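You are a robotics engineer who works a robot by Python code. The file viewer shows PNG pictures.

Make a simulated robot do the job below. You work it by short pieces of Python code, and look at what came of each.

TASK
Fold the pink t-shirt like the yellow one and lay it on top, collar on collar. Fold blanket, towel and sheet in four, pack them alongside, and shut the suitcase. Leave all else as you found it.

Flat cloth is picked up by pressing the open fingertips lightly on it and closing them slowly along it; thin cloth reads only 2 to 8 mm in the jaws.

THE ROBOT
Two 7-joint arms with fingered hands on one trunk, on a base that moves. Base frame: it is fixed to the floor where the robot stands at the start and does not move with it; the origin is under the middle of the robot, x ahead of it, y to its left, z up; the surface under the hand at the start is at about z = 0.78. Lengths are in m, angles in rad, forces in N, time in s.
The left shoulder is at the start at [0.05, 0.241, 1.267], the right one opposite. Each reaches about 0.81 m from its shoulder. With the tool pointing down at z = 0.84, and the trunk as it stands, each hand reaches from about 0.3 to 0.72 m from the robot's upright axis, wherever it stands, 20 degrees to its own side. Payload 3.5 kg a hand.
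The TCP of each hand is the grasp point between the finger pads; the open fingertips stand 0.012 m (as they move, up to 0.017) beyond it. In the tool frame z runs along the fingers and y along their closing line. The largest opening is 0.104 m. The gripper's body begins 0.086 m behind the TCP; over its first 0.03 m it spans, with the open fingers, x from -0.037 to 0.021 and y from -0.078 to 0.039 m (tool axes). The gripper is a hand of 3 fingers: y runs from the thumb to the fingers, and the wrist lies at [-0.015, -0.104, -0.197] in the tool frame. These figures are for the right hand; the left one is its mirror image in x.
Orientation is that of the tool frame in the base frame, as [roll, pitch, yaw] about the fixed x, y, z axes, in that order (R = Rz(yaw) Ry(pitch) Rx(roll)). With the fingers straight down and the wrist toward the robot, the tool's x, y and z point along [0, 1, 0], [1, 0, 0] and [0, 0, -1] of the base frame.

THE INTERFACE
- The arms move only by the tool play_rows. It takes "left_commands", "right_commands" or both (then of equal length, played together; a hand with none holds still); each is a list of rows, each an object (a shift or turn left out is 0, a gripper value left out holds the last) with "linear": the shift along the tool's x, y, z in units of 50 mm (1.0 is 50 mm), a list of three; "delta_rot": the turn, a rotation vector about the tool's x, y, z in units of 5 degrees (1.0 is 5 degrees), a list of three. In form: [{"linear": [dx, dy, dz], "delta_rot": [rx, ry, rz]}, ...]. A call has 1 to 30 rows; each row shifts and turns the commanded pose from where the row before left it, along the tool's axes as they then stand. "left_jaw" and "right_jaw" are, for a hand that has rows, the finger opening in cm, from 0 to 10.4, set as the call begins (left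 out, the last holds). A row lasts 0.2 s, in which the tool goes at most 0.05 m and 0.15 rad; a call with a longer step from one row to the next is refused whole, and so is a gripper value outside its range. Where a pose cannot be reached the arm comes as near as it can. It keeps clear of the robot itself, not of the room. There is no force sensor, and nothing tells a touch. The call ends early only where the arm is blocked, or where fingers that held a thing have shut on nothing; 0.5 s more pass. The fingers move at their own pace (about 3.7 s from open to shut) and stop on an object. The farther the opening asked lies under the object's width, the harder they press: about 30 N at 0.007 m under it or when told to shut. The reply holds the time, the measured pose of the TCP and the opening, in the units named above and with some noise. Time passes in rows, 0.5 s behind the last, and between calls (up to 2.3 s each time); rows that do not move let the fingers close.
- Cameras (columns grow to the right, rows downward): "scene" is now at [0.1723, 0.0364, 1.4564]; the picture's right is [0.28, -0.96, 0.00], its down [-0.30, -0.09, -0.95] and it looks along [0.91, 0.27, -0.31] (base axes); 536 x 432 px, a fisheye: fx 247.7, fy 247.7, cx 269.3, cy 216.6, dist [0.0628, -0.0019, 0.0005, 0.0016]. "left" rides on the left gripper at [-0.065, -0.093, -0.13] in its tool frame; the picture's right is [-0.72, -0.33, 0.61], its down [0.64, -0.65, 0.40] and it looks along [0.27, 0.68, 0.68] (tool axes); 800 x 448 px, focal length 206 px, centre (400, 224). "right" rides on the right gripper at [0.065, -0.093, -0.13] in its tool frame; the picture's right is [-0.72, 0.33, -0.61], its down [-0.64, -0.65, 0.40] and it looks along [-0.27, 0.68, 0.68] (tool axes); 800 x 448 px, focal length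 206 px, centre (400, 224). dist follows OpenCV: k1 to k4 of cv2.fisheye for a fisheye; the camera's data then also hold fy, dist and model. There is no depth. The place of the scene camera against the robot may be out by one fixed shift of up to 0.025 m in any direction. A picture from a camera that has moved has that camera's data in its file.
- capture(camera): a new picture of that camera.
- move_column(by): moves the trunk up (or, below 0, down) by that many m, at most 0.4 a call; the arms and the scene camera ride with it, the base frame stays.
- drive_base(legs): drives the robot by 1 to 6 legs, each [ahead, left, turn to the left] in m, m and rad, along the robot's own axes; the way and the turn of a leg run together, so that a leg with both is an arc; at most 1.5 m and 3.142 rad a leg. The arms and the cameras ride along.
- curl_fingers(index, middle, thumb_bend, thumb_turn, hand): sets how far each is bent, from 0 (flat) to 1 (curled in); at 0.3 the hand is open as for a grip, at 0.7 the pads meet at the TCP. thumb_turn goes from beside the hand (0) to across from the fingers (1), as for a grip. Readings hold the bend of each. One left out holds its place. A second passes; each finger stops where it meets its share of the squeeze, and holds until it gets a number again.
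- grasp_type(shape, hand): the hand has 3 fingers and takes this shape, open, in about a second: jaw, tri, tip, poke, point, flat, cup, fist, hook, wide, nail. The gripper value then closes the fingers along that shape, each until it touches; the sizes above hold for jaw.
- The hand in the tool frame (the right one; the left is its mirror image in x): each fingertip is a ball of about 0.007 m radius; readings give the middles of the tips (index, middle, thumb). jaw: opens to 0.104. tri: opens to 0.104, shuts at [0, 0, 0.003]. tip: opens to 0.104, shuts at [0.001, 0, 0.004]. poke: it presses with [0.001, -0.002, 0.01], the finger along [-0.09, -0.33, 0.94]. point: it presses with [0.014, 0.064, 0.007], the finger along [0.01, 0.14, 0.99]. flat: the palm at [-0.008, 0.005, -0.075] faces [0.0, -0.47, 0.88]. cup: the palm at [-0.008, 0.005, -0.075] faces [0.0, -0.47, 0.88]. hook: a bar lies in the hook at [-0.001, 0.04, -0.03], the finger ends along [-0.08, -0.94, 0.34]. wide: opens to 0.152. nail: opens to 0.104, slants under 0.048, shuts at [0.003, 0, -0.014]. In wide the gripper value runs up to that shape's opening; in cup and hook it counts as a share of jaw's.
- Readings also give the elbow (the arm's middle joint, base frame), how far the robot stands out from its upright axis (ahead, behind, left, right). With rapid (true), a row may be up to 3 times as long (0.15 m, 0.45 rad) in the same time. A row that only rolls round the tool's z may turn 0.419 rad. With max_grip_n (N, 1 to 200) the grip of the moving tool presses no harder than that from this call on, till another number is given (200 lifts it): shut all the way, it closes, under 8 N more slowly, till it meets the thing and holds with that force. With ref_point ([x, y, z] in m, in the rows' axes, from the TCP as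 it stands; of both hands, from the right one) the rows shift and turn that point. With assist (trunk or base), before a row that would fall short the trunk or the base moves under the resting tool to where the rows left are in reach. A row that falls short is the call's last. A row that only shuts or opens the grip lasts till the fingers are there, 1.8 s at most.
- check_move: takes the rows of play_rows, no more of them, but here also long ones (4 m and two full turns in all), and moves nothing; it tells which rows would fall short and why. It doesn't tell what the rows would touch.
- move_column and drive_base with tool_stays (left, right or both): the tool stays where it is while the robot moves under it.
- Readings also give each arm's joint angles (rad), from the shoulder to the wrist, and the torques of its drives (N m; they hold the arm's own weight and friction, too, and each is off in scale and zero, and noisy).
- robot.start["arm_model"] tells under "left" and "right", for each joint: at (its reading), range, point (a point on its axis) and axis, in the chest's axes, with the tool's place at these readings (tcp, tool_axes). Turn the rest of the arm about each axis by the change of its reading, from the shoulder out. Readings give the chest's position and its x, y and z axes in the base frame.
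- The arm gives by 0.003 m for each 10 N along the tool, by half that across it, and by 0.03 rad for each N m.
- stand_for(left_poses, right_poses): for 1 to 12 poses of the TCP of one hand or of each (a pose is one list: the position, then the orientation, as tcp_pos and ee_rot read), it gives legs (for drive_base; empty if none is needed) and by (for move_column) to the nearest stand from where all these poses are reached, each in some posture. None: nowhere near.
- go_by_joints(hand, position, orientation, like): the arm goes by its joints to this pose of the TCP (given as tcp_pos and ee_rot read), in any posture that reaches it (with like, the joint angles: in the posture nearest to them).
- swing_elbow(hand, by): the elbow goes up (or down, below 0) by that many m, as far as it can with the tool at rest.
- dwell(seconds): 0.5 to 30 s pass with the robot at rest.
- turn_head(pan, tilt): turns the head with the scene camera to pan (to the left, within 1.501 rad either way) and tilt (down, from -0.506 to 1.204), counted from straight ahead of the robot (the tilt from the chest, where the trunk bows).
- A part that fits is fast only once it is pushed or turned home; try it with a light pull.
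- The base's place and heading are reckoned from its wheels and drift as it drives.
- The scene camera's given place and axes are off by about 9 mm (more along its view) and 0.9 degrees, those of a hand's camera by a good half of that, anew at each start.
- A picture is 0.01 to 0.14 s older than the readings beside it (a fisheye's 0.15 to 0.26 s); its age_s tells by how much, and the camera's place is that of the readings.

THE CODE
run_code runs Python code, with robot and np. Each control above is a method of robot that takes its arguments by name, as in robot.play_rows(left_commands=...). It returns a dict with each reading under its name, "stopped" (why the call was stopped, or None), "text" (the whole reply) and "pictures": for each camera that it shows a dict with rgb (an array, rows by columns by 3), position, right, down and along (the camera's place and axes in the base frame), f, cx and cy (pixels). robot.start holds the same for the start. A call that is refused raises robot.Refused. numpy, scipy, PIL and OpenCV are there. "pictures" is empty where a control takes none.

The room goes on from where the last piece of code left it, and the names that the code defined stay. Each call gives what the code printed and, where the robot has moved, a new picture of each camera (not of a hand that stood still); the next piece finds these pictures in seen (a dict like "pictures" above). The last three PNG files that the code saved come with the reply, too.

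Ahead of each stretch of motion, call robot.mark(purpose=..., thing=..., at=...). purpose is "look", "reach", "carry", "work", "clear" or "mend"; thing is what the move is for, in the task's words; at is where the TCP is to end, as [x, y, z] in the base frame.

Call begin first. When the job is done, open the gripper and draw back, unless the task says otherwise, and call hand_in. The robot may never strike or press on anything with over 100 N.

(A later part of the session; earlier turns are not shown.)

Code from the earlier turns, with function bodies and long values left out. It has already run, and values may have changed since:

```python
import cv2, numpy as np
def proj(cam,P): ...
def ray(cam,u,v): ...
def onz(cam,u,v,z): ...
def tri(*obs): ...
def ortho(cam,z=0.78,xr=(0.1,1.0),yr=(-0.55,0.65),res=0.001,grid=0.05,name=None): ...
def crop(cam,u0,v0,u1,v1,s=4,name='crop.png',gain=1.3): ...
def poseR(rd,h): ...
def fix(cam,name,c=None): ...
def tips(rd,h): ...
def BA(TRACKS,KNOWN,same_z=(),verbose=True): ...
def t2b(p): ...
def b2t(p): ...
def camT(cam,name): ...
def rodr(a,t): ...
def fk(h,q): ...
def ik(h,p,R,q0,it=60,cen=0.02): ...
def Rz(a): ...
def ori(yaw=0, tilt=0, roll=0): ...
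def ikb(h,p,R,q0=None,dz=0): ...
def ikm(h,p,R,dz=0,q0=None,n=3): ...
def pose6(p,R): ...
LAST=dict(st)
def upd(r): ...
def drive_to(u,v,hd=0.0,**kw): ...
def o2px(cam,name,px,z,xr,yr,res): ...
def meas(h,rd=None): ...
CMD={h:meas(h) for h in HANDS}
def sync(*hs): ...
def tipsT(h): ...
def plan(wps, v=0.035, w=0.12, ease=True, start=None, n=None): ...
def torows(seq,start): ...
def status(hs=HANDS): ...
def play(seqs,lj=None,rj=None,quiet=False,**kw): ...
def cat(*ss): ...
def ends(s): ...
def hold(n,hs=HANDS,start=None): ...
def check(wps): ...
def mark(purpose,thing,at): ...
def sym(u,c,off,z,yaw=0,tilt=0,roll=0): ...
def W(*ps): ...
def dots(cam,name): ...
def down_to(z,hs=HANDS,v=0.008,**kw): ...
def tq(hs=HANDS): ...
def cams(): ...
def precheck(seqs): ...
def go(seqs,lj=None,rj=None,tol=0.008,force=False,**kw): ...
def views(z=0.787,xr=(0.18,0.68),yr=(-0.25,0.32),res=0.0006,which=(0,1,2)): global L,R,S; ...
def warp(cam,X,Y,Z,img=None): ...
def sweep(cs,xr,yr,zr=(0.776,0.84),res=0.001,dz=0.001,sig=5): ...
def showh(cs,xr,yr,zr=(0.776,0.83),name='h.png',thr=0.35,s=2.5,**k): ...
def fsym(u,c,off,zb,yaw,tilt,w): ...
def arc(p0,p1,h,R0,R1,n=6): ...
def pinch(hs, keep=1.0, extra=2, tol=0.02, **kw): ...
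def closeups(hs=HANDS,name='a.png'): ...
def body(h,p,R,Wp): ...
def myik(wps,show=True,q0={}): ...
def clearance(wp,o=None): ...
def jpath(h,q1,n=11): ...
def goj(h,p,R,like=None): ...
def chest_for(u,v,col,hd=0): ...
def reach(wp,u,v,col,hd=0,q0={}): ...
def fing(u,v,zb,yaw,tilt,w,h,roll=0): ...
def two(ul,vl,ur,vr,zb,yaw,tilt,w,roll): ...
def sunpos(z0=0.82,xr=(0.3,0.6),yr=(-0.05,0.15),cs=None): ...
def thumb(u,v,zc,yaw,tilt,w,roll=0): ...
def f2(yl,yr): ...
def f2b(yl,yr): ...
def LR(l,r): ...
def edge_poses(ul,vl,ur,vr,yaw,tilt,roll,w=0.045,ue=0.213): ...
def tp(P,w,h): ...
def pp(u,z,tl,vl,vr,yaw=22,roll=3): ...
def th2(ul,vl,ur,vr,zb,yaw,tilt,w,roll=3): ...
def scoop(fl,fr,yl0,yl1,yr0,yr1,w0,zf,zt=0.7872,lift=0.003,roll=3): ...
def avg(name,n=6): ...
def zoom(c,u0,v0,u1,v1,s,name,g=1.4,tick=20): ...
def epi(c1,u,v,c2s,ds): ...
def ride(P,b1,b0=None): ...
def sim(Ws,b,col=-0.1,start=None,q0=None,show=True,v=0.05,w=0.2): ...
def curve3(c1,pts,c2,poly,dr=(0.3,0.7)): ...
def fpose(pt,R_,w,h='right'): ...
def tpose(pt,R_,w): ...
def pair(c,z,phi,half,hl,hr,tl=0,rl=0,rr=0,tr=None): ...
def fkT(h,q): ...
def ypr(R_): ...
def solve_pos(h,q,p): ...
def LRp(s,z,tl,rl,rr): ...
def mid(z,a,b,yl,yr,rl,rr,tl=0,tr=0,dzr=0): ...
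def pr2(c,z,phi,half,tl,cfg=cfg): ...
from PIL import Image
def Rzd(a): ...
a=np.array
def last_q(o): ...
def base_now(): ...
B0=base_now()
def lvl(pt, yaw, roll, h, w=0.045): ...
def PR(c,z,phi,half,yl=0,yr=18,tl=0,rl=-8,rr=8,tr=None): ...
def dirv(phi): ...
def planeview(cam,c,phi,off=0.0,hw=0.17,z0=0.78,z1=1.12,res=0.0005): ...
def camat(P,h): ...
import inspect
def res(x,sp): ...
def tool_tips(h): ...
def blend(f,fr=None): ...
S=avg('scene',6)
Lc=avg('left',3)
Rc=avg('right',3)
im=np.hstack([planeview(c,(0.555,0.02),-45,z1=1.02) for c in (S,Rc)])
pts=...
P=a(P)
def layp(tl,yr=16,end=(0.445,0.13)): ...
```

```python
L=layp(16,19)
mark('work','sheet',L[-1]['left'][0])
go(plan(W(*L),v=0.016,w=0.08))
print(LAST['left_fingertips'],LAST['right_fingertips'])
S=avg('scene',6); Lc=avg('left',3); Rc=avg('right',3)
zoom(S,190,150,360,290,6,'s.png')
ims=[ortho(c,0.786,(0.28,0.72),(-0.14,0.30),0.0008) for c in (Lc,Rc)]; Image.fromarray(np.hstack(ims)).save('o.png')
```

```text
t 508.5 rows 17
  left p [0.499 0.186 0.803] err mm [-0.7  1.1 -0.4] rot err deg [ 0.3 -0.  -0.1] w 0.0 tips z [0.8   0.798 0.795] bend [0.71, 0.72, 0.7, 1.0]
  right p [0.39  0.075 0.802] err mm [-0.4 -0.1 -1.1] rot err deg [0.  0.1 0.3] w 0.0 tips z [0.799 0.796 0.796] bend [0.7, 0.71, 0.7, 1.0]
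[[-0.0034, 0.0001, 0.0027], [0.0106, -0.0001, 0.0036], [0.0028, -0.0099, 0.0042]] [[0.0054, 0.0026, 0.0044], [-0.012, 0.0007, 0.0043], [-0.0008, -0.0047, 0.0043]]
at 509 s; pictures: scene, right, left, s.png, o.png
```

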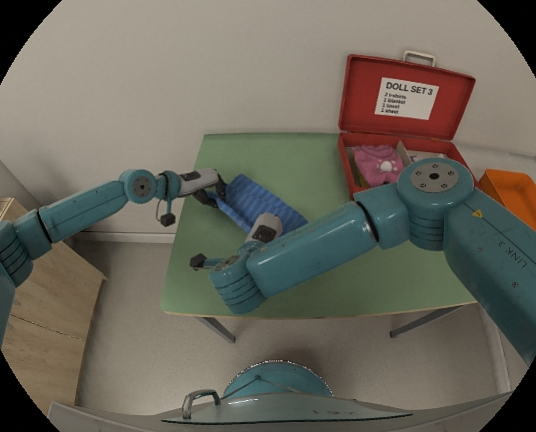

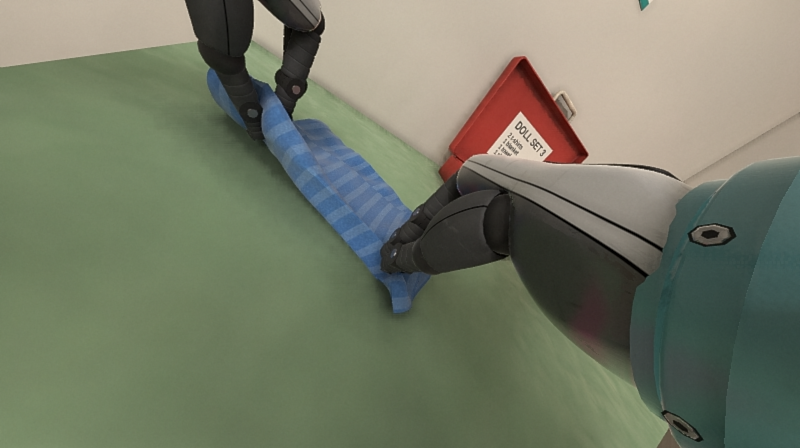

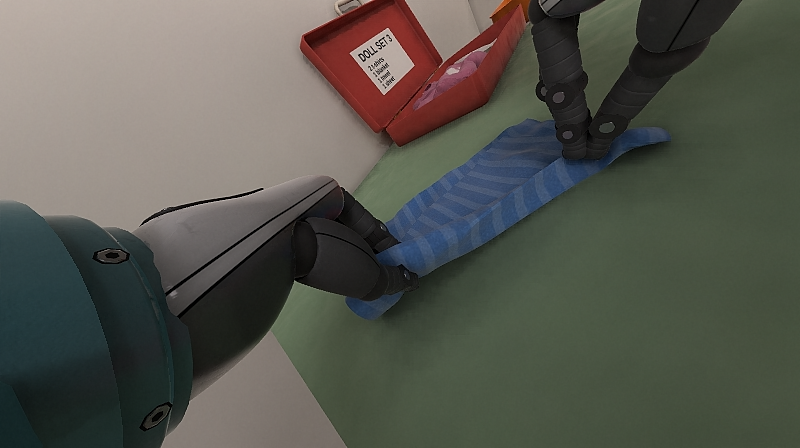

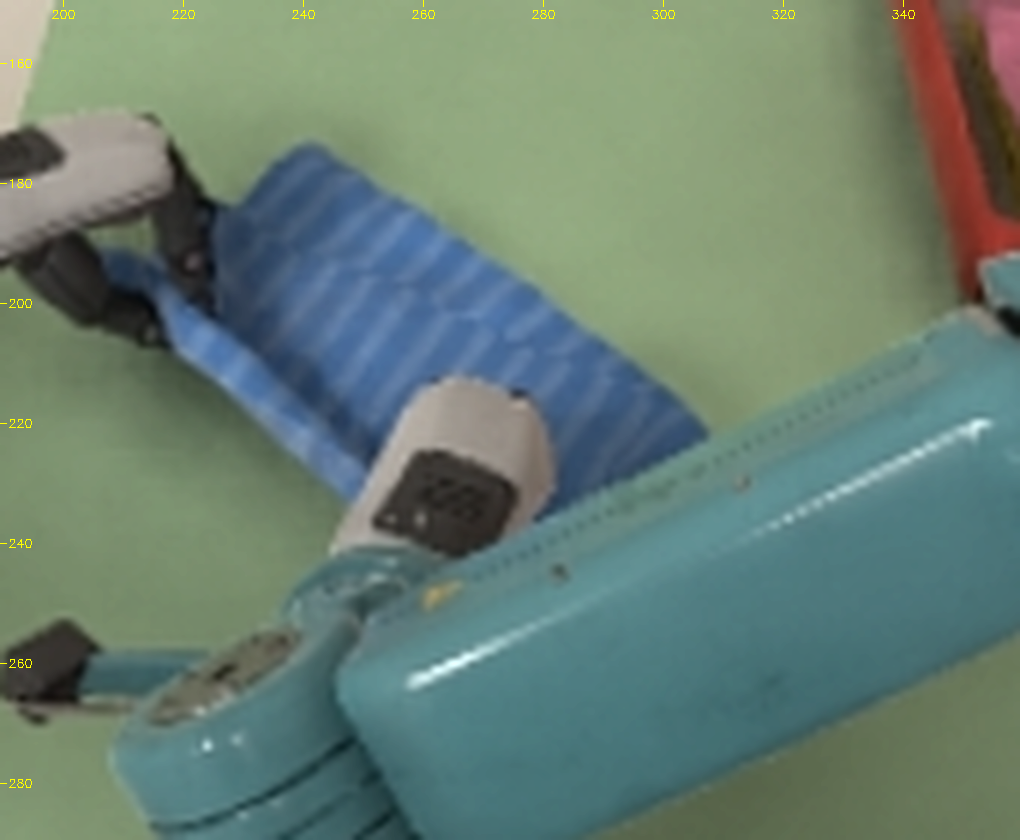

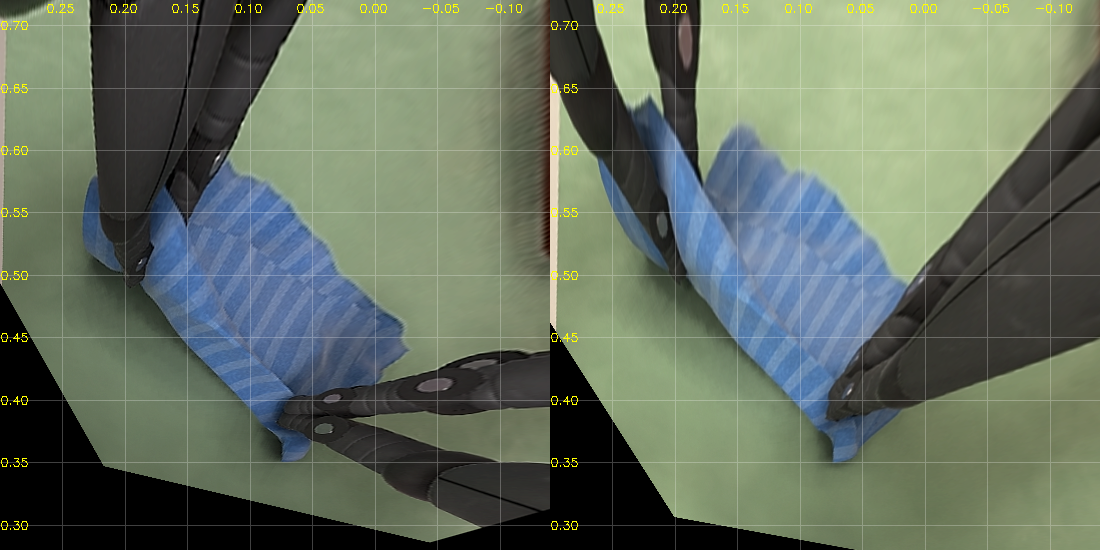

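```python
Lc=avg('left',8); Rc=avg('right',8)
zoom(Lc,340,105,680,330,3.5,'l.png',g=1.9,tick=20)
zoom(Rc,195,55,445,325,4,'r.png',g=1.6,tick=20)
```

```text
at 509 s; pictures: l.png, r.png
```

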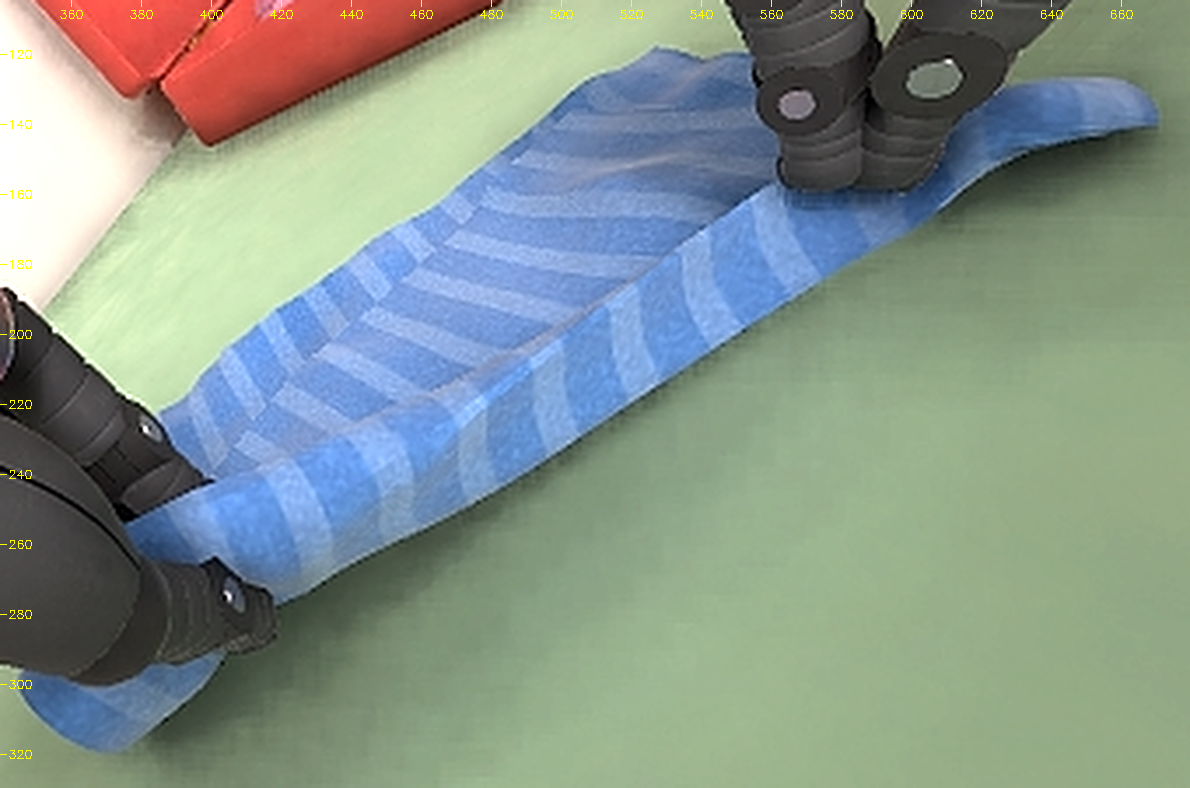

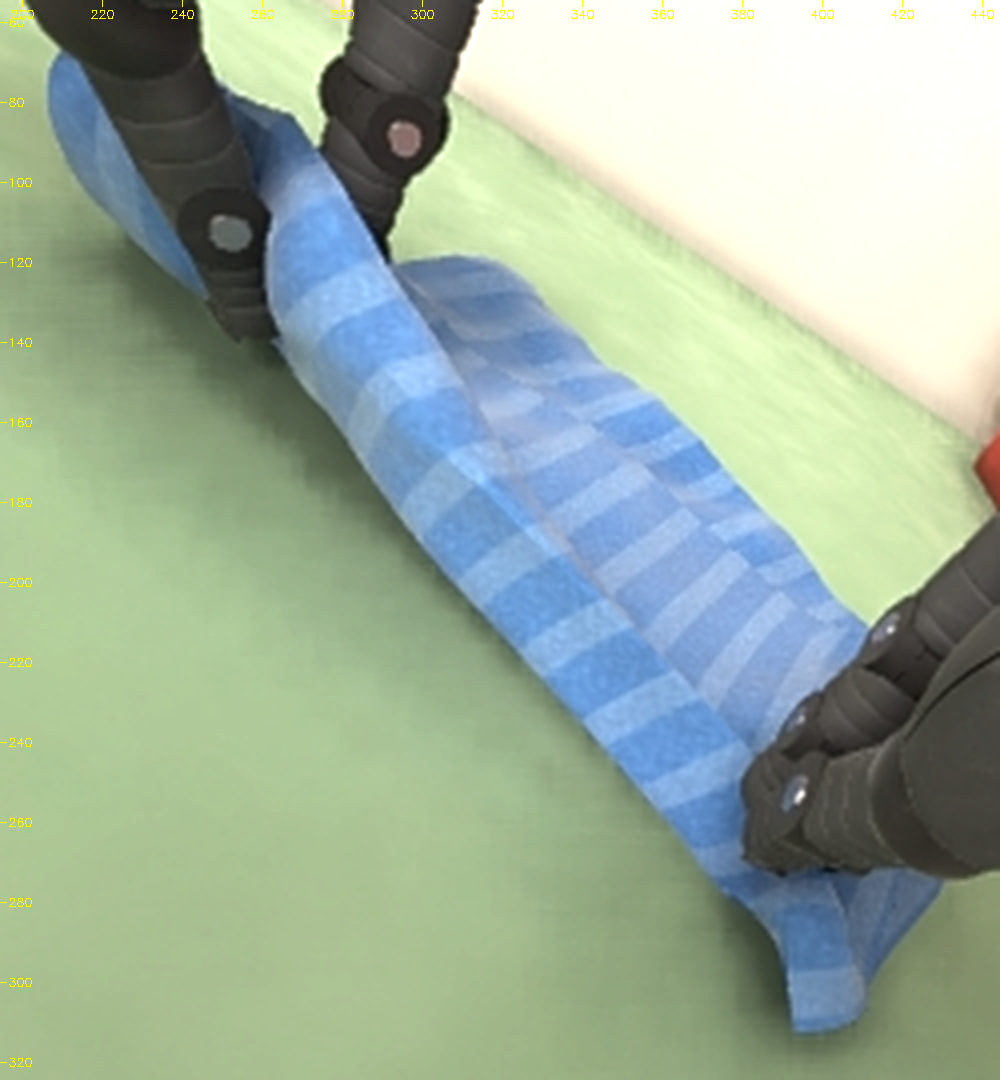

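```python
p,R=CMD['left']; f=a([*dirv(-45),0])
up=(p+a([0.035,0.0,0.075]),ori(-45,8,-6))
mark('clear','sheet',up[0])
s1=plan({'left':[(p+f*0.002+a([0,0,0.001]),R)]},n=5)
s2=plan({'left':[(p+f*0.004+a([0,0,0.03]),R),up]},start=ends(s1),v=0.02)
go(cat(s1,s2),lj=3.6)
S=avg('scene',6); Lc=avg('left',6); Rc=avg('right',6)
zoom(S,190,150,360,290,6,'s.png')
ims=[ortho(c,0.786,(0.33,0.70),(-0.07,0.30),0.0006) for c in (Lc,Rc)]; Image.fromarray(np.hstack(ims)).save('o.png')
zoom(Lc,300,170,640,420,3.3,'l.png',g=1.9,tick=20)
```

```text
t 512.2 rows 12
  left p [0.534 0.186 0.878] err mm [-0.6  0.6 -0.2] rot err deg [-0.1 -0.4 -0.1] w 0.0349 tips z [0.878 0.876 0.871] bend [0.56, 0.56, 0.56, 1.0]
at 512 s; pictures: scene, left, s.png, o.png, l.png
```

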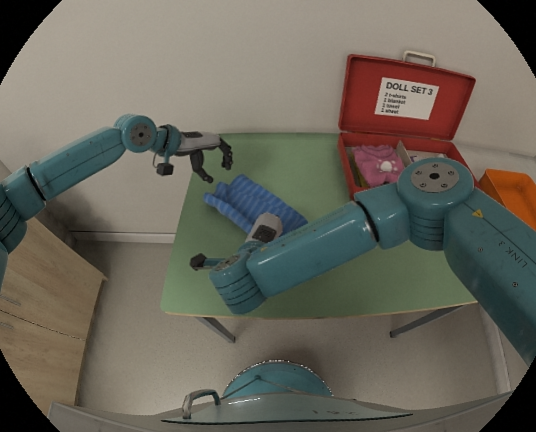

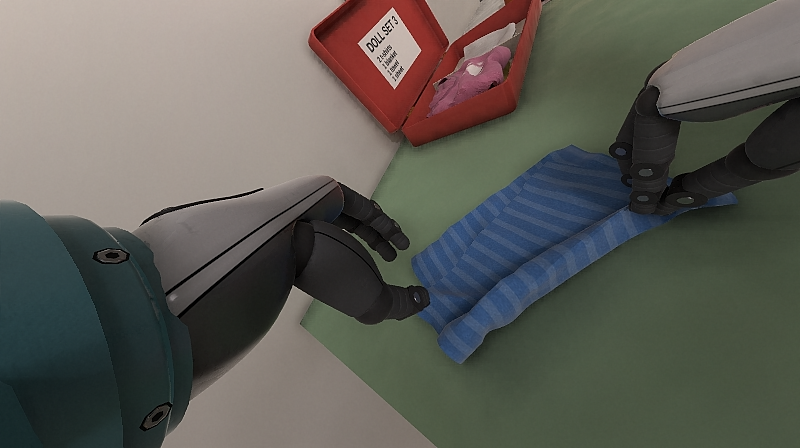

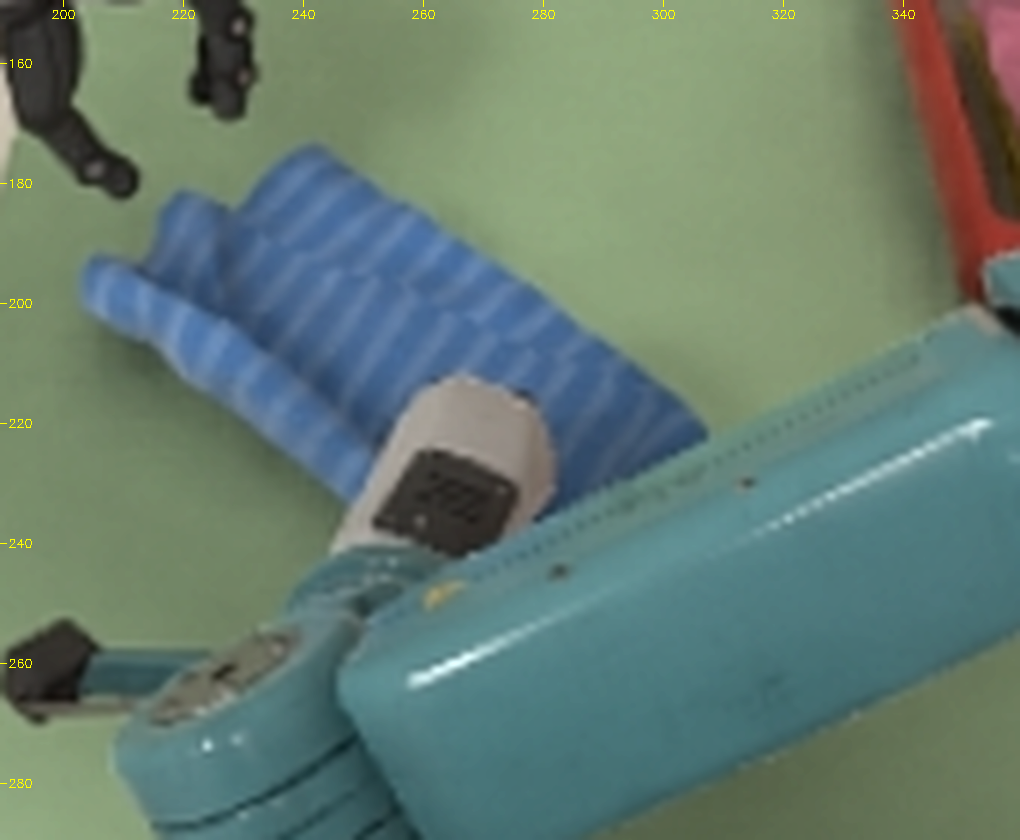

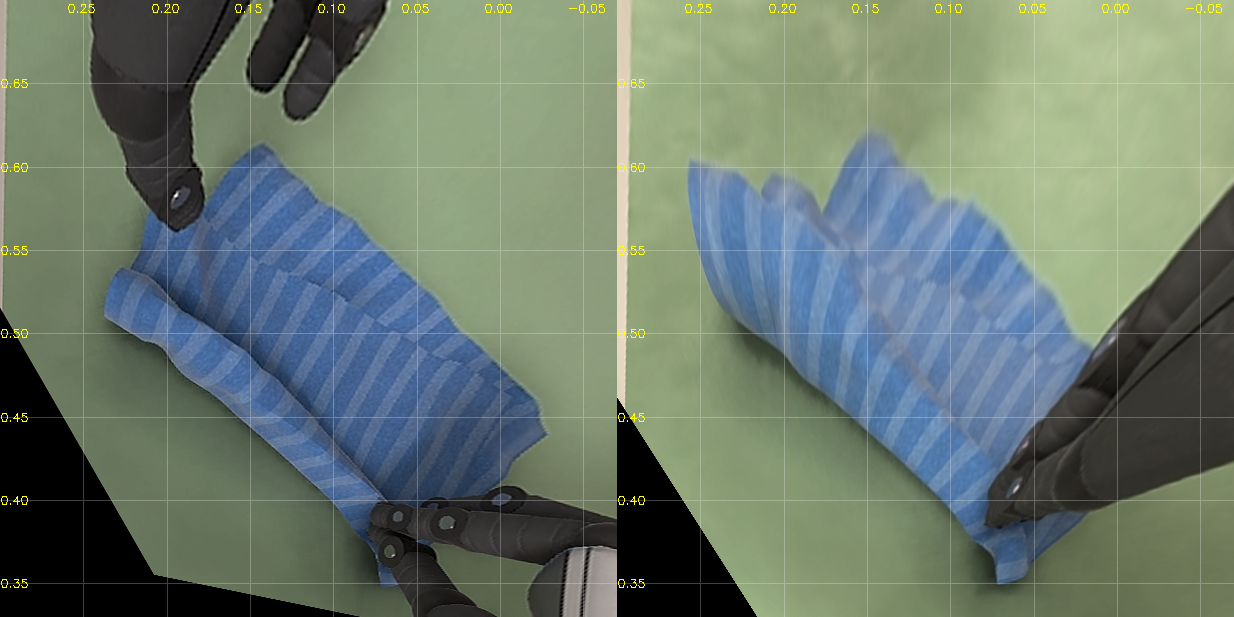

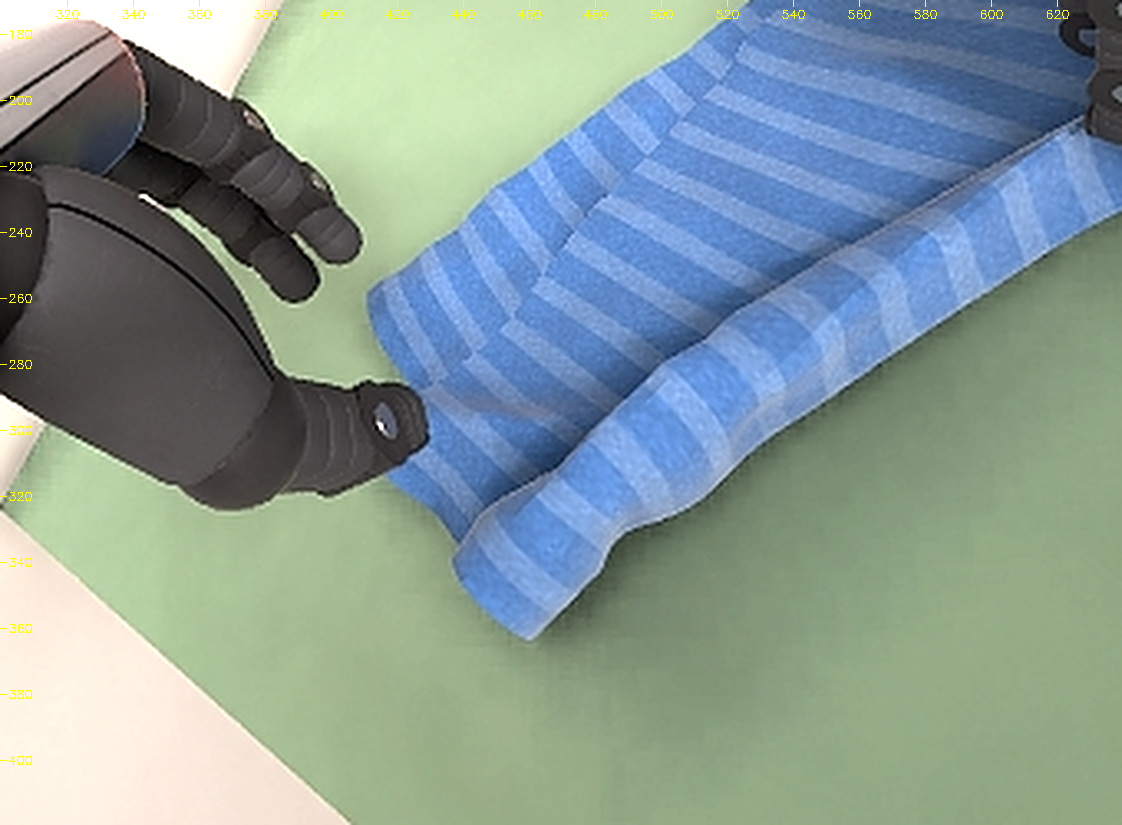

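```python
S=avg('scene',12)
zoom(S,195,165,265,220,14,'s.png',g=1.8,tick=10)
zoom(Rc,220,85,350,175,8,'r.png',g=1.5,tick=10)
zoom(Lc,395,245,495,370,8,'l.png',g=2.0,tick=10)
for z in (0.783,0.79,0.80):
    print(z,onz(S,218,181.5,z).round(3),onz(S,215,186,z).round(3),onz(S,227,185,z).round(3),'L',onz(Lc,417,313,z).round(3),onz(Lc,411,259,z).round(3),onz(Lc,428,289,z).round(3))
```

```text
0.783 [0.586 0.213 0.783] [0.569 0.219 0.783] [0.572 0.186 0.783] L [0.575 0.209 0.783] [0.616 0.142 0.783] [0.571 0.179 0.783]
0.79 [0.579 0.211 0.79 ] [0.563 0.217 0.79 ] [0.565 0.184 0.79 ] L [0.57 0.21 0.79] [0.61  0.145 0.79 ] [0.566 0.18  0.79 ]
0.8 [0.57  0.208 0.8  ] [0.554 0.214 0.8  ] [0.556 0.181 0.8  ] L [0.563 0.211 0.8  ] [0.6   0.149 0.8  ] [0.559 0.183 0.8  ]
at 512 s; pictures: s.png, r.png, l.png
```

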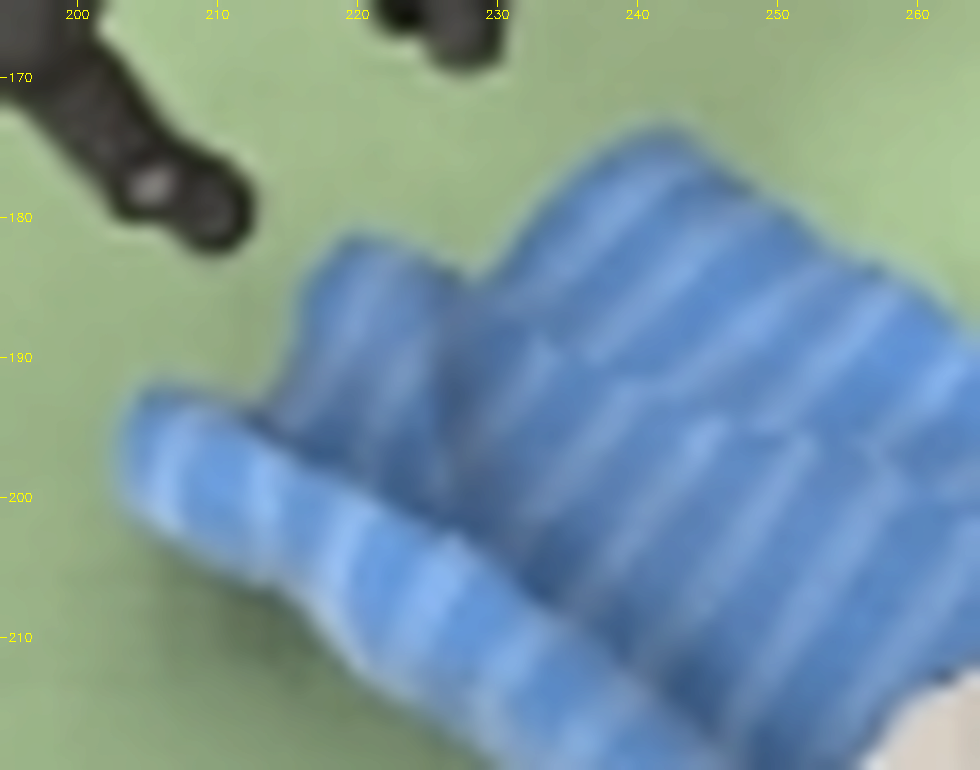

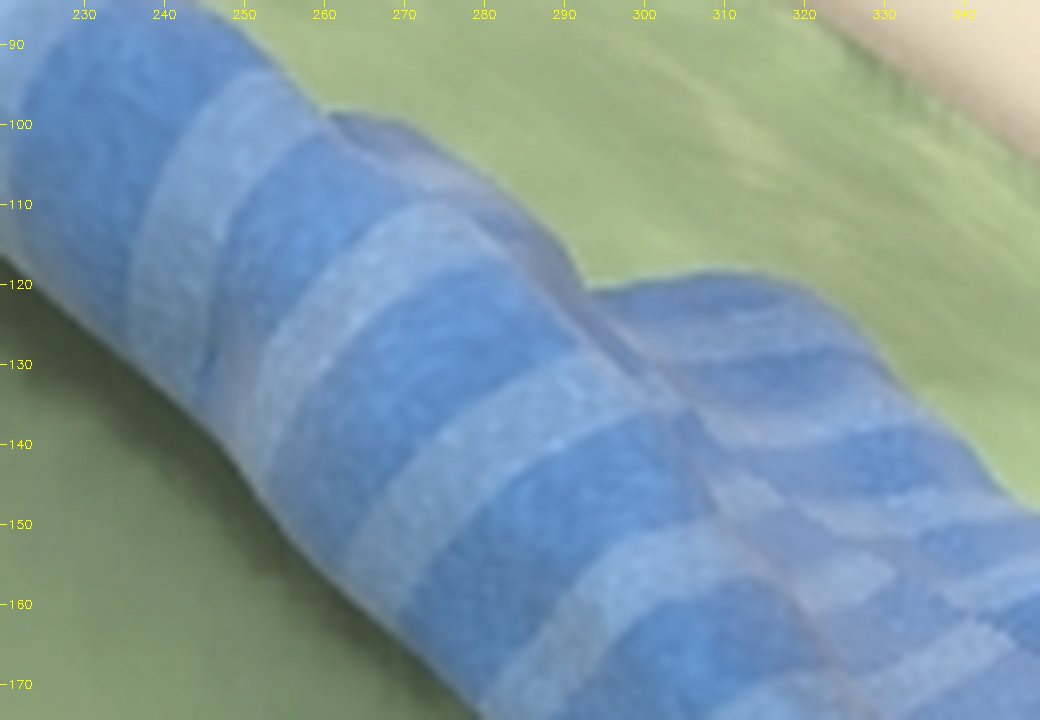

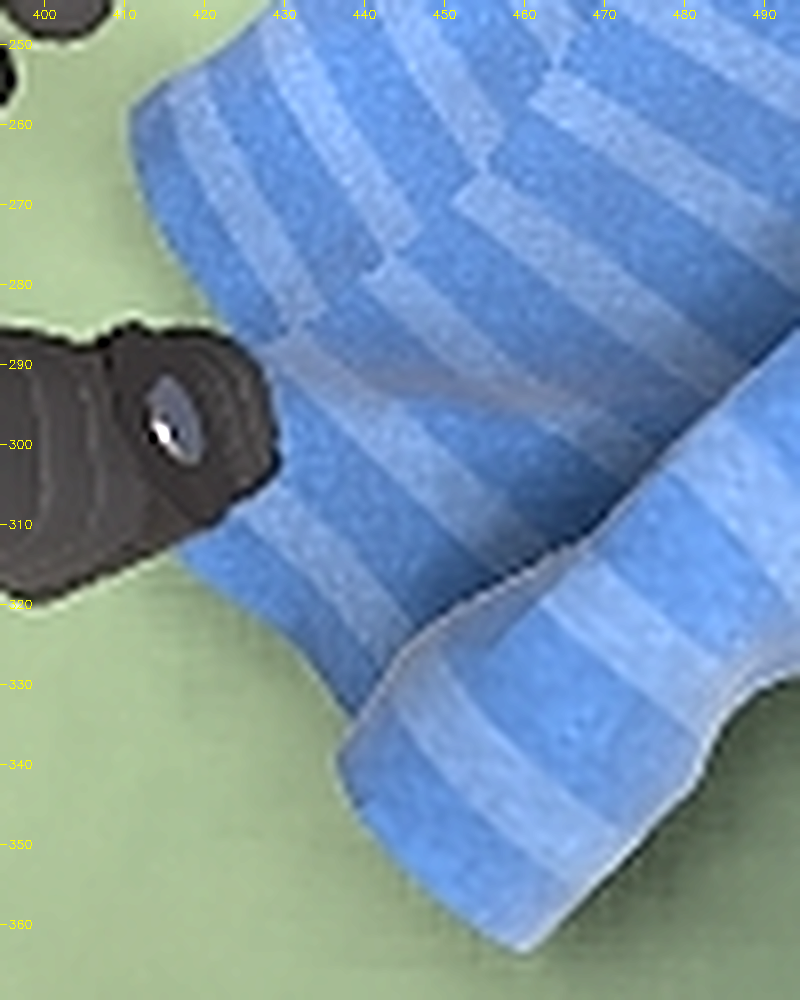

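```python
print('N',tri((S,219,181.5),(Rc,268,99)))
print('M',tri((S,242.5,173.5),(Rc,318,119),(Lc,411,259)))
print('roll top L',tri((S,205,192),(Lc,440,335),(Rc,207,62)))
print('S ray N'); 
for z in (0.783,0.79,0.797,0.805,0.812):
    P=onz(S,219,181.5,z); print(z,P.round(3),proj(Rc,P).round(1),proj(Lc,P).round(1))
print('S ray left edge')
for z in (0.783,0.79,0.797,0.805,0.812):
    P=onz(S,215.8,186,z); print(z,P.round(3),proj(Rc,P).round(1),proj(Lc,P).round(1))
print('S ray hem crossing')
for z in (0.783,0.79,0.797,0.805,0.812):
    P=onz(S,228,184.5,z); print(z,P.round(3),proj(Rc,P).round(1),proj(Lc,P).round(1))
print('stripe3 end', tri((S,233.5,188.5),(Lc,441,278)),'stripe4',tri((S,239.5,191.5),(Lc,452.5,268.5),(Rc,331,156)),'stripe5',tri((S,245.5,194.5),(Lc,462,256),(Rc,343,163)))
print(Lc['position'].round(3),Rc['position'].round(3))
zoom(Rc,180,40,350,175,6,'r.png',g=1.5,tick=10)
```

```text
N (array([0.576, 0.207, 0.793]), [0.0004, 0.0004])
M (array([0.609, 0.147, 0.79 ]), [0.0031, 0.0049, 0.0019])
roll top L (array([0.513, 0.23 , 0.823]), [0.0007, 0.0078, 0.0085])
S ray N
0.783 [0.586 0.21  0.783] [263.9 102.8] [410.1 311.5]
0.79 [0.579 0.208 0.79 ] [266.1  99.9] [411.6 309.4]
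0.797 [0.573 0.206 0.797] [268.4  96.8] [413.3 307.2]
0.805 [0.565 0.203 0.805] [271.2  93. ] [415.3 304.4]
0.812 [0.559 0.201 0.812] [273.8  89.5] [417.2 301.9]
S ray left edge
0.783 [0.569 0.217 0.783] [252.6 103.4] [419.  321.5]
0.79 [0.563 0.215 0.79 ] [254.7 100.3] [420.9 319.4]
0.797 [0.556 0.213 0.797] [257.  97.] [422.8 317.3]
0.805 [0.549 0.21  0.805] [259.8  93. ] [425.2 314.6]
0.812 [0.543 0.208 0.812] [262.4  89.2] [427.4 312.1]
S ray hem crossing
0.783 [0.574 0.183 0.783] [287.2 119.9] [425.3 292. ]
0.79 [0.567 0.181 0.79 ] [289.7 117.3] [427.1 289.6]
0.797 [0.561 0.179 0.797] [292.3 114.6] [429. 287.]
0.805 [0.553 0.177 0.805] [295.5 111.3] [431.4 283.9]
0.812 [0.547 0.176 0.812] [298.5 108.1] [433.6 280.9]
stripe3 end (array([0.553, 0.164, 0.79 ]), [0.0006, 0.0006]) stripe4 (array([0.546, 0.141, 0.782]), [0.008, 0.0066, 0.0142]) stripe5 (array([0.535, 0.125, 0.785]), [0.0065, 0.0065, 0.0123])
[0.418 0.229 0.999] [0.292 0.167 0.903]
at 512 s; pictures: r.png
```

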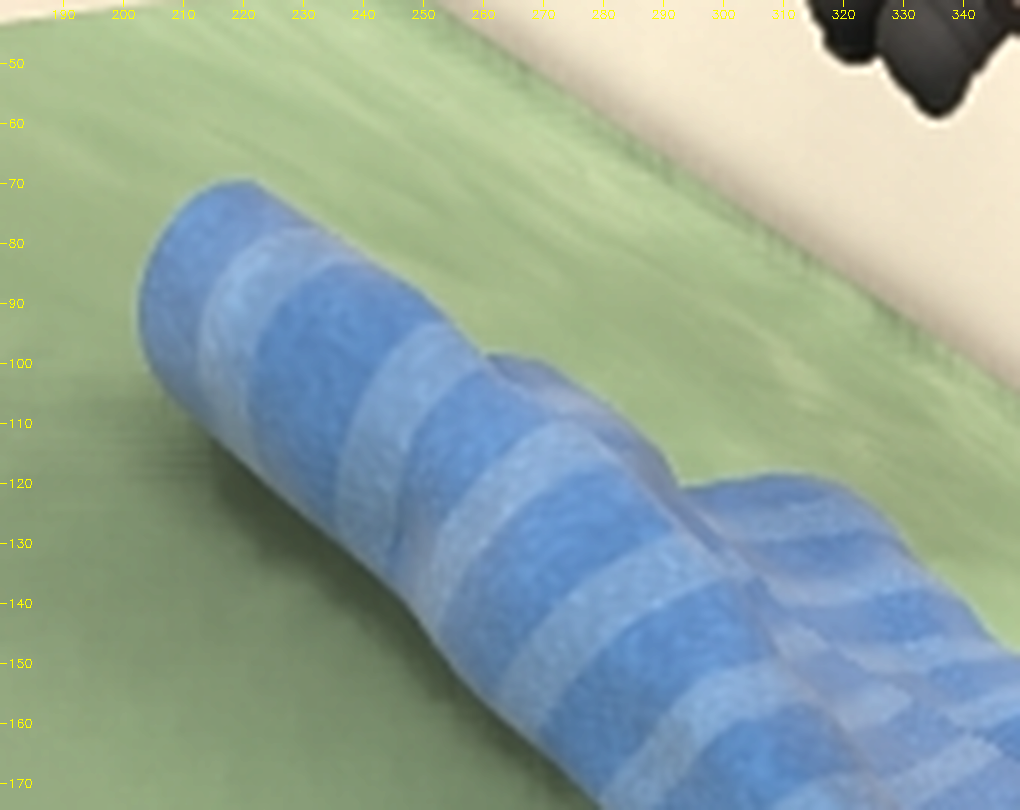

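```python
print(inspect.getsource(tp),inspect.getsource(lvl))
T0=a([0.565,0.199,0.7878])
for yaw,tl,rl in ((-70,22,0),(-70,22,12),(-80,22,12),(-90,22,18),(-65,25,8)):
    R_=ori(yaw,tl,rl); d=a([*dirv(yaw),0])
    Ws=[LR(tpose(T0-d*0.035+a([0,0,0.03]),R_,0.028),CMD['right']),LR(tpose(T0-d*0.033,R_,0.028),CMD['right']),LR(tpose(T0,R_,0.028),CMD['right']),LR(tpose(T0+a([0.01,-0.02,0.04]),R_,0.0),CMD['right']),LR(tpose(T0+a([0.035,-0.065,0.012]),R_,0.0),CMD['right'])]
    print(yaw,tl,rl); sim(Ws,B0,start=CMD)
print(LAST['left_fingertips'])
```

```text
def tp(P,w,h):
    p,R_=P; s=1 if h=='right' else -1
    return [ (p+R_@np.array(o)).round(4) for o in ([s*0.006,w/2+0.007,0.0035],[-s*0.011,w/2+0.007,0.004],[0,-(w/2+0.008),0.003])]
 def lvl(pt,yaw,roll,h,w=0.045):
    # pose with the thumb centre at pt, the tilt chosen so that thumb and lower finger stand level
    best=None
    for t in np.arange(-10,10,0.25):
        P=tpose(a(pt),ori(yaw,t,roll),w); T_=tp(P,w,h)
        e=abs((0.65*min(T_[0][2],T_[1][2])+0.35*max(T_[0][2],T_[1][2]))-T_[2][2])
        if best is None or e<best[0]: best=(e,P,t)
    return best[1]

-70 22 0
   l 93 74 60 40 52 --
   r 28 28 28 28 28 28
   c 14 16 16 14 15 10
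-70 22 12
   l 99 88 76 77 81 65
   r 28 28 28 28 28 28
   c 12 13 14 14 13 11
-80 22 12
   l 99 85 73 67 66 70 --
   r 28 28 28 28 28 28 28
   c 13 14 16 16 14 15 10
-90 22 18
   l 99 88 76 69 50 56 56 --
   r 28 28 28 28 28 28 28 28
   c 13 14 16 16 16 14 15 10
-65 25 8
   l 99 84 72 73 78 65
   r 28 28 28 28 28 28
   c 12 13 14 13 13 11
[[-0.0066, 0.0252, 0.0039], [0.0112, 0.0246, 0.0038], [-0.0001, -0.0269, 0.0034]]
at 512 s; pictures: none, as the robot has not moved
```

```python
T0=a([0.564,0.200,0.7897]); yaw,tl,rl=-72,23,12
R_=ori(yaw,tl,rl); d=a([*dirv(yaw),0]); w=0.035
P1=tpose(T0-d*0.036+a([0,0,0.028]),R_,w); P2=tpose(T0-d*0.031+a([0,0,0.0005]),R_,w)
mark('reach','sheet',tpose(T0,R_,w)[0])
go(plan({'left':[P1,P2]},v=0.022,w=0.1))
print(tipsT('left').round(4))
S=avg('scene',6); Lc=avg('left',6); Rc=avg('right',6)
zoom(Lc,340,190,560,370,5,'l.png',g=2.0,tick=10)
zoom(Rc,180,40,350,175,6,'r.png',g=1.5,tick=10)
zoom(S,185,155,265,220,12,'s.png',g=1.8,tick=10)
```

```text
t 514.5 rows 10
  left p [0.56  0.208 0.803] err mm [-0.8  0.9  0.1] rot err deg [ 0.  -0.1  0. ] w 0.0349 tips z [0.808 0.812 0.79 ] bend [0.56, 0.56, 0.56, 1.0]
[[0.562 0.183 0.808]
 [0.578 0.19  0.812]
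 [0.554 0.231 0.79 ]]
at 514 s; pictures: scene, left, l.png, r.png, s.png
```

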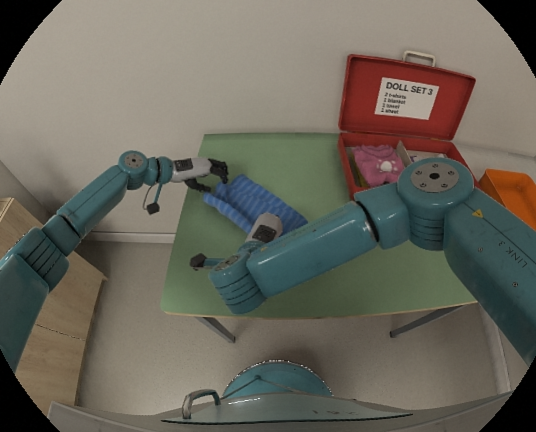

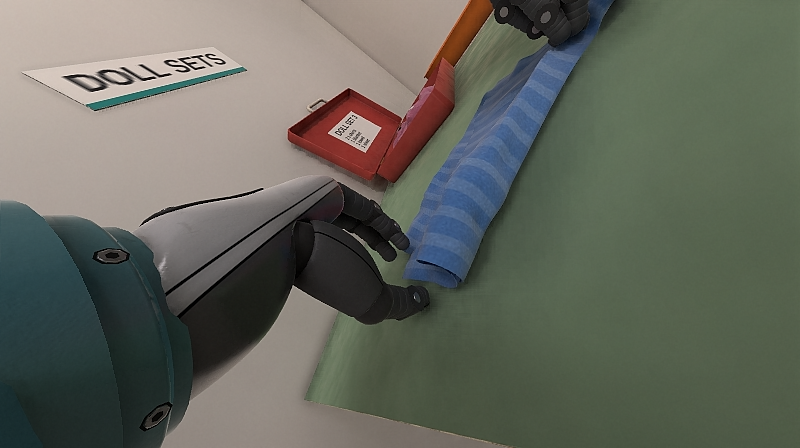

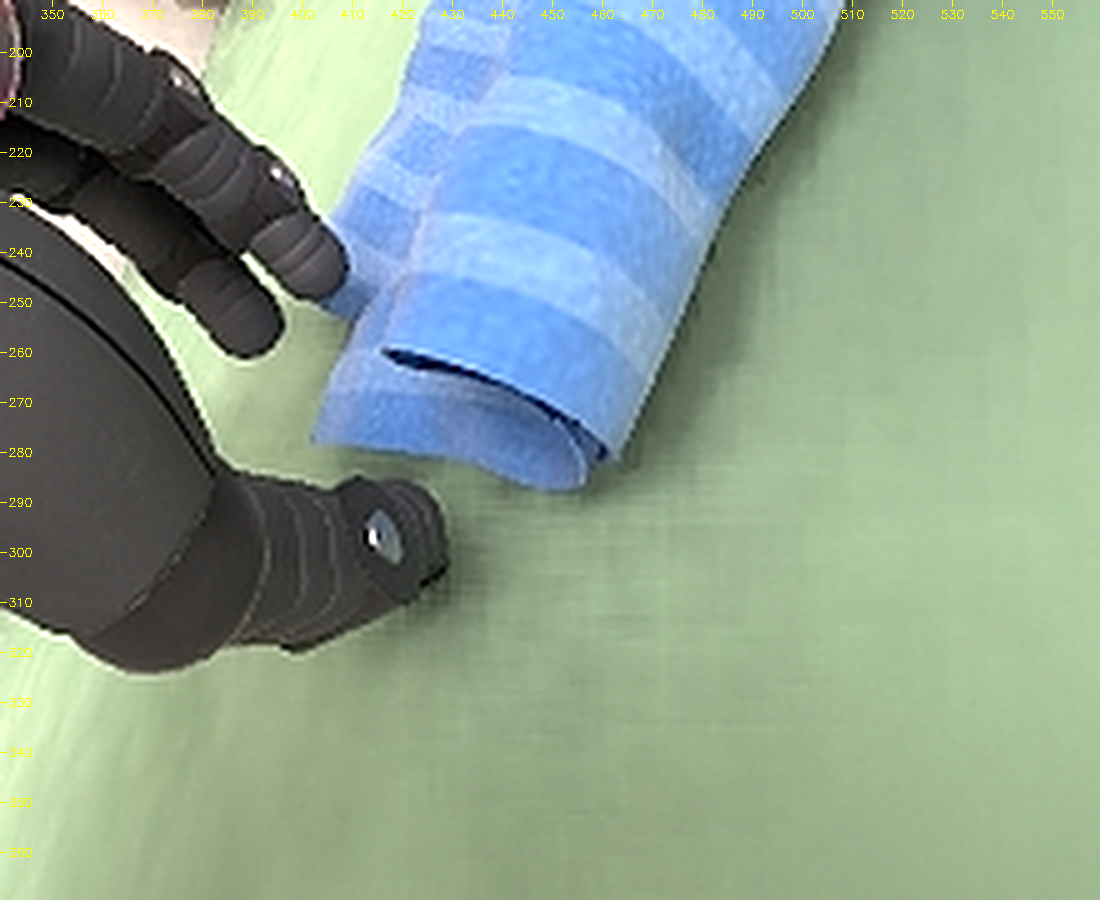

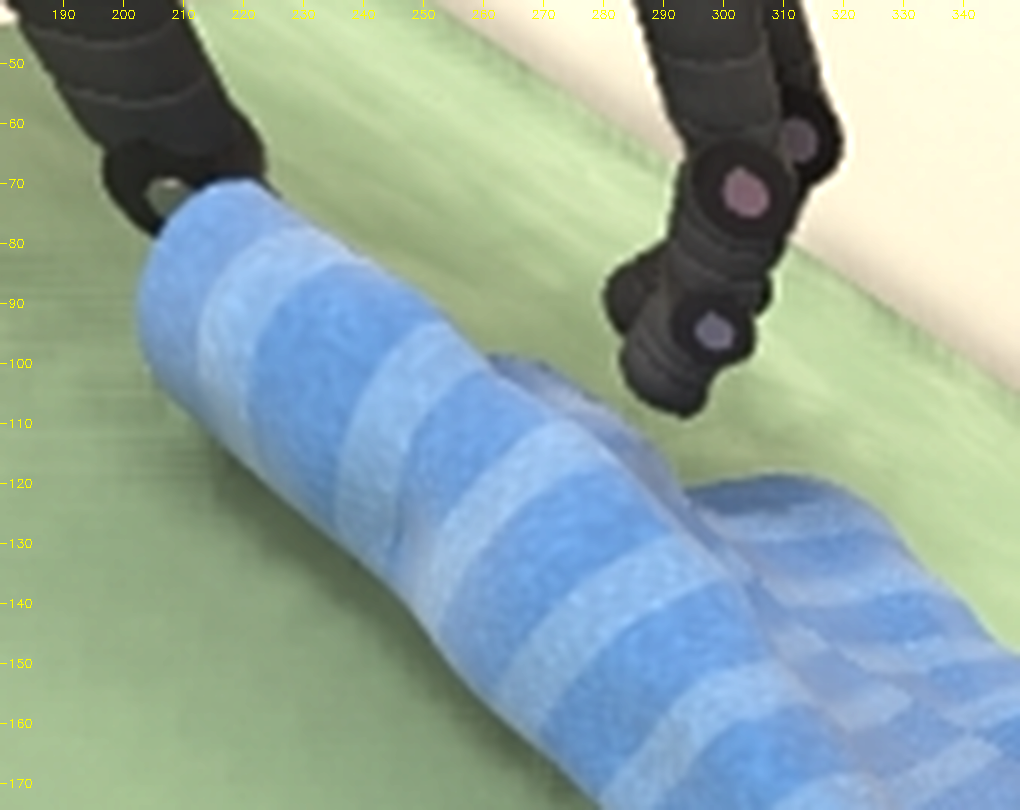

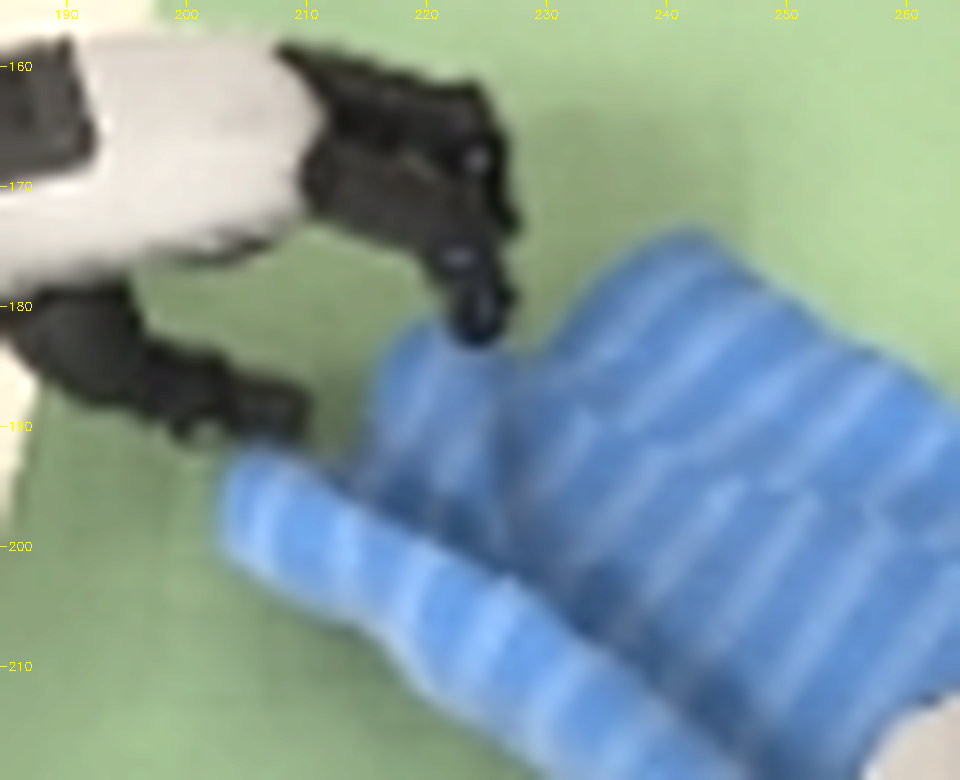

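```python
print('N',tri((S,218.5,181.8),(Lc,402,278)),tri((Rc,262,99),(Lc,402,278)))
for z in (0.783,0.79,0.797):
    print(z,[ (onz(Lc,*q,z).round(3), proj(S,onz(Lc,*q,z)).round(1), proj(Rc,onz(Lc,*q,z)).round(1)) for q in ((402,278),(431,281),(450,288))])
print('apex',tri((Lc,416,260),(Rc,222,70)))
print(Lc['position'])
```

```text
N (array([0.577, 0.209, 0.792]), [0.0006, 0.0006]) (array([0.575, 0.211, 0.792]), [0.0015, 0.0015])
0.783 [(array([0.595, 0.198, 0.783]), array([223.8, 179. ]), array([277.4, 107. ])), (array([0.547, 0.22 , 0.783]), array([213.8, 191.9]), array([242.7, 108.2])), (array([0.526, 0.233, 0.783]), array([207.8, 198. ]), array([217. , 106.4]))]
0.79 [(array([0.582, 0.206, 0.79 ]), array([219.8, 180.8]), array([268.3, 100.2])), (array([0.538, 0.227, 0.79 ]), array([210.3, 192.9]), array([232.2, 100. ])), (array([0.519, 0.239, 0.79 ]), array([204.7, 198.6]), array([205.8,  97.3]))]
0.797 [(array([0.569, 0.215, 0.797]), array([215.6, 182.6]), array([257.7,  92.5])), (array([0.529, 0.233, 0.797]), array([206.8, 193.9]), array([220.2,  90.6])), (array([0.511, 0.245, 0.797]), array([201.5, 199.2]), array([193. ,  86.9]))]
apex (array([0.519, 0.232, 0.817]), [0.0006, 0.0006])
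[0.432 0.305 0.87 ]
at 514 s; pictures: none, as the robot has not moved
```

```python
R_=ori(-76,9,12)
def ipose(w,ixy,tz,R_=R_):
    io=R_@a([-0.006,w/2+0.007,0.004]); to=R_@a([0,-(w/2+0.009),0.0034])
    return (a([ixy[0]-io[0],ixy[1]-io[1],tz-to[2]]),R_)
I=(0.5615,0.1875)
P=ipose(0.035,I,0.7893); print(tp(P,0.035,'left'),tp(ipose(0.0,I,0.7893),0.0,'left'))
sim([LR(P,CMD['right'])],B0,start=CMD)
go(plan({'left':[P]},n=4))
seq={'left':[ipose(max(0.0,0.035-0.0056*(i+1)),I,0.7890) for i in range(8)]}
go(seq,lj=0,tol=0.02,max_grip_n=15)
print(LAST['left_fingertips'],tipsT('left').round(4))
S=avg('scene',6); Lc=avg('left',6); Rc=avg('right',6)
zoom(Lc,340,190,520,340,6,'l.png',g=2.0,tick=10)
zoom(Rc,180,40,350,175,6,'r.png',g=1.5,tick=10)
zoom(S,185,155,265,220,12,'s.png',g=1.8,tick=10)
```

```text
[array([0.561, 0.188, 0.796]), array([0.578, 0.192, 0.799]), array([0.555, 0.237, 0.79 ])] [array([0.561, 0.188, 0.79 ]), array([0.578, 0.192, 0.793]), array([0.563, 0.204, 0.79 ])]
   l 85 90
   r 28 28
   c 15 15
t 515.7 rows 4
  left p [0.56  0.213 0.797] err mm [-0.6  0.5 -0. ] rot err deg [-0.2 -0.4  0. ] w 0.0356 tips z [0.796 0.799 0.79 ] bend [0.56, 0.56, 0.55, 1.0]
t 517.9 rows 8
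  left p [0.564 0.197 0.793] err mm [-0.8  0.2 -0.3] rot err deg [-0.2 -0.3 -0.1] w 0.0 tips z [0.789 0.792 0.79 ] bend [0.7, 0.72, 0.7, 1.0]
[[-0.0043, 0.0022, 0.0042], [0.0109, -0.0009, 0.004], [0.001, -0.0031, 0.0029]] [[0.561 0.193 0.789]
 [0.575 0.2   0.792]
 [0.565 0.199 0.79 ]]
at 518 s; pictures: scene, left, l.png, r.png, s.png
```

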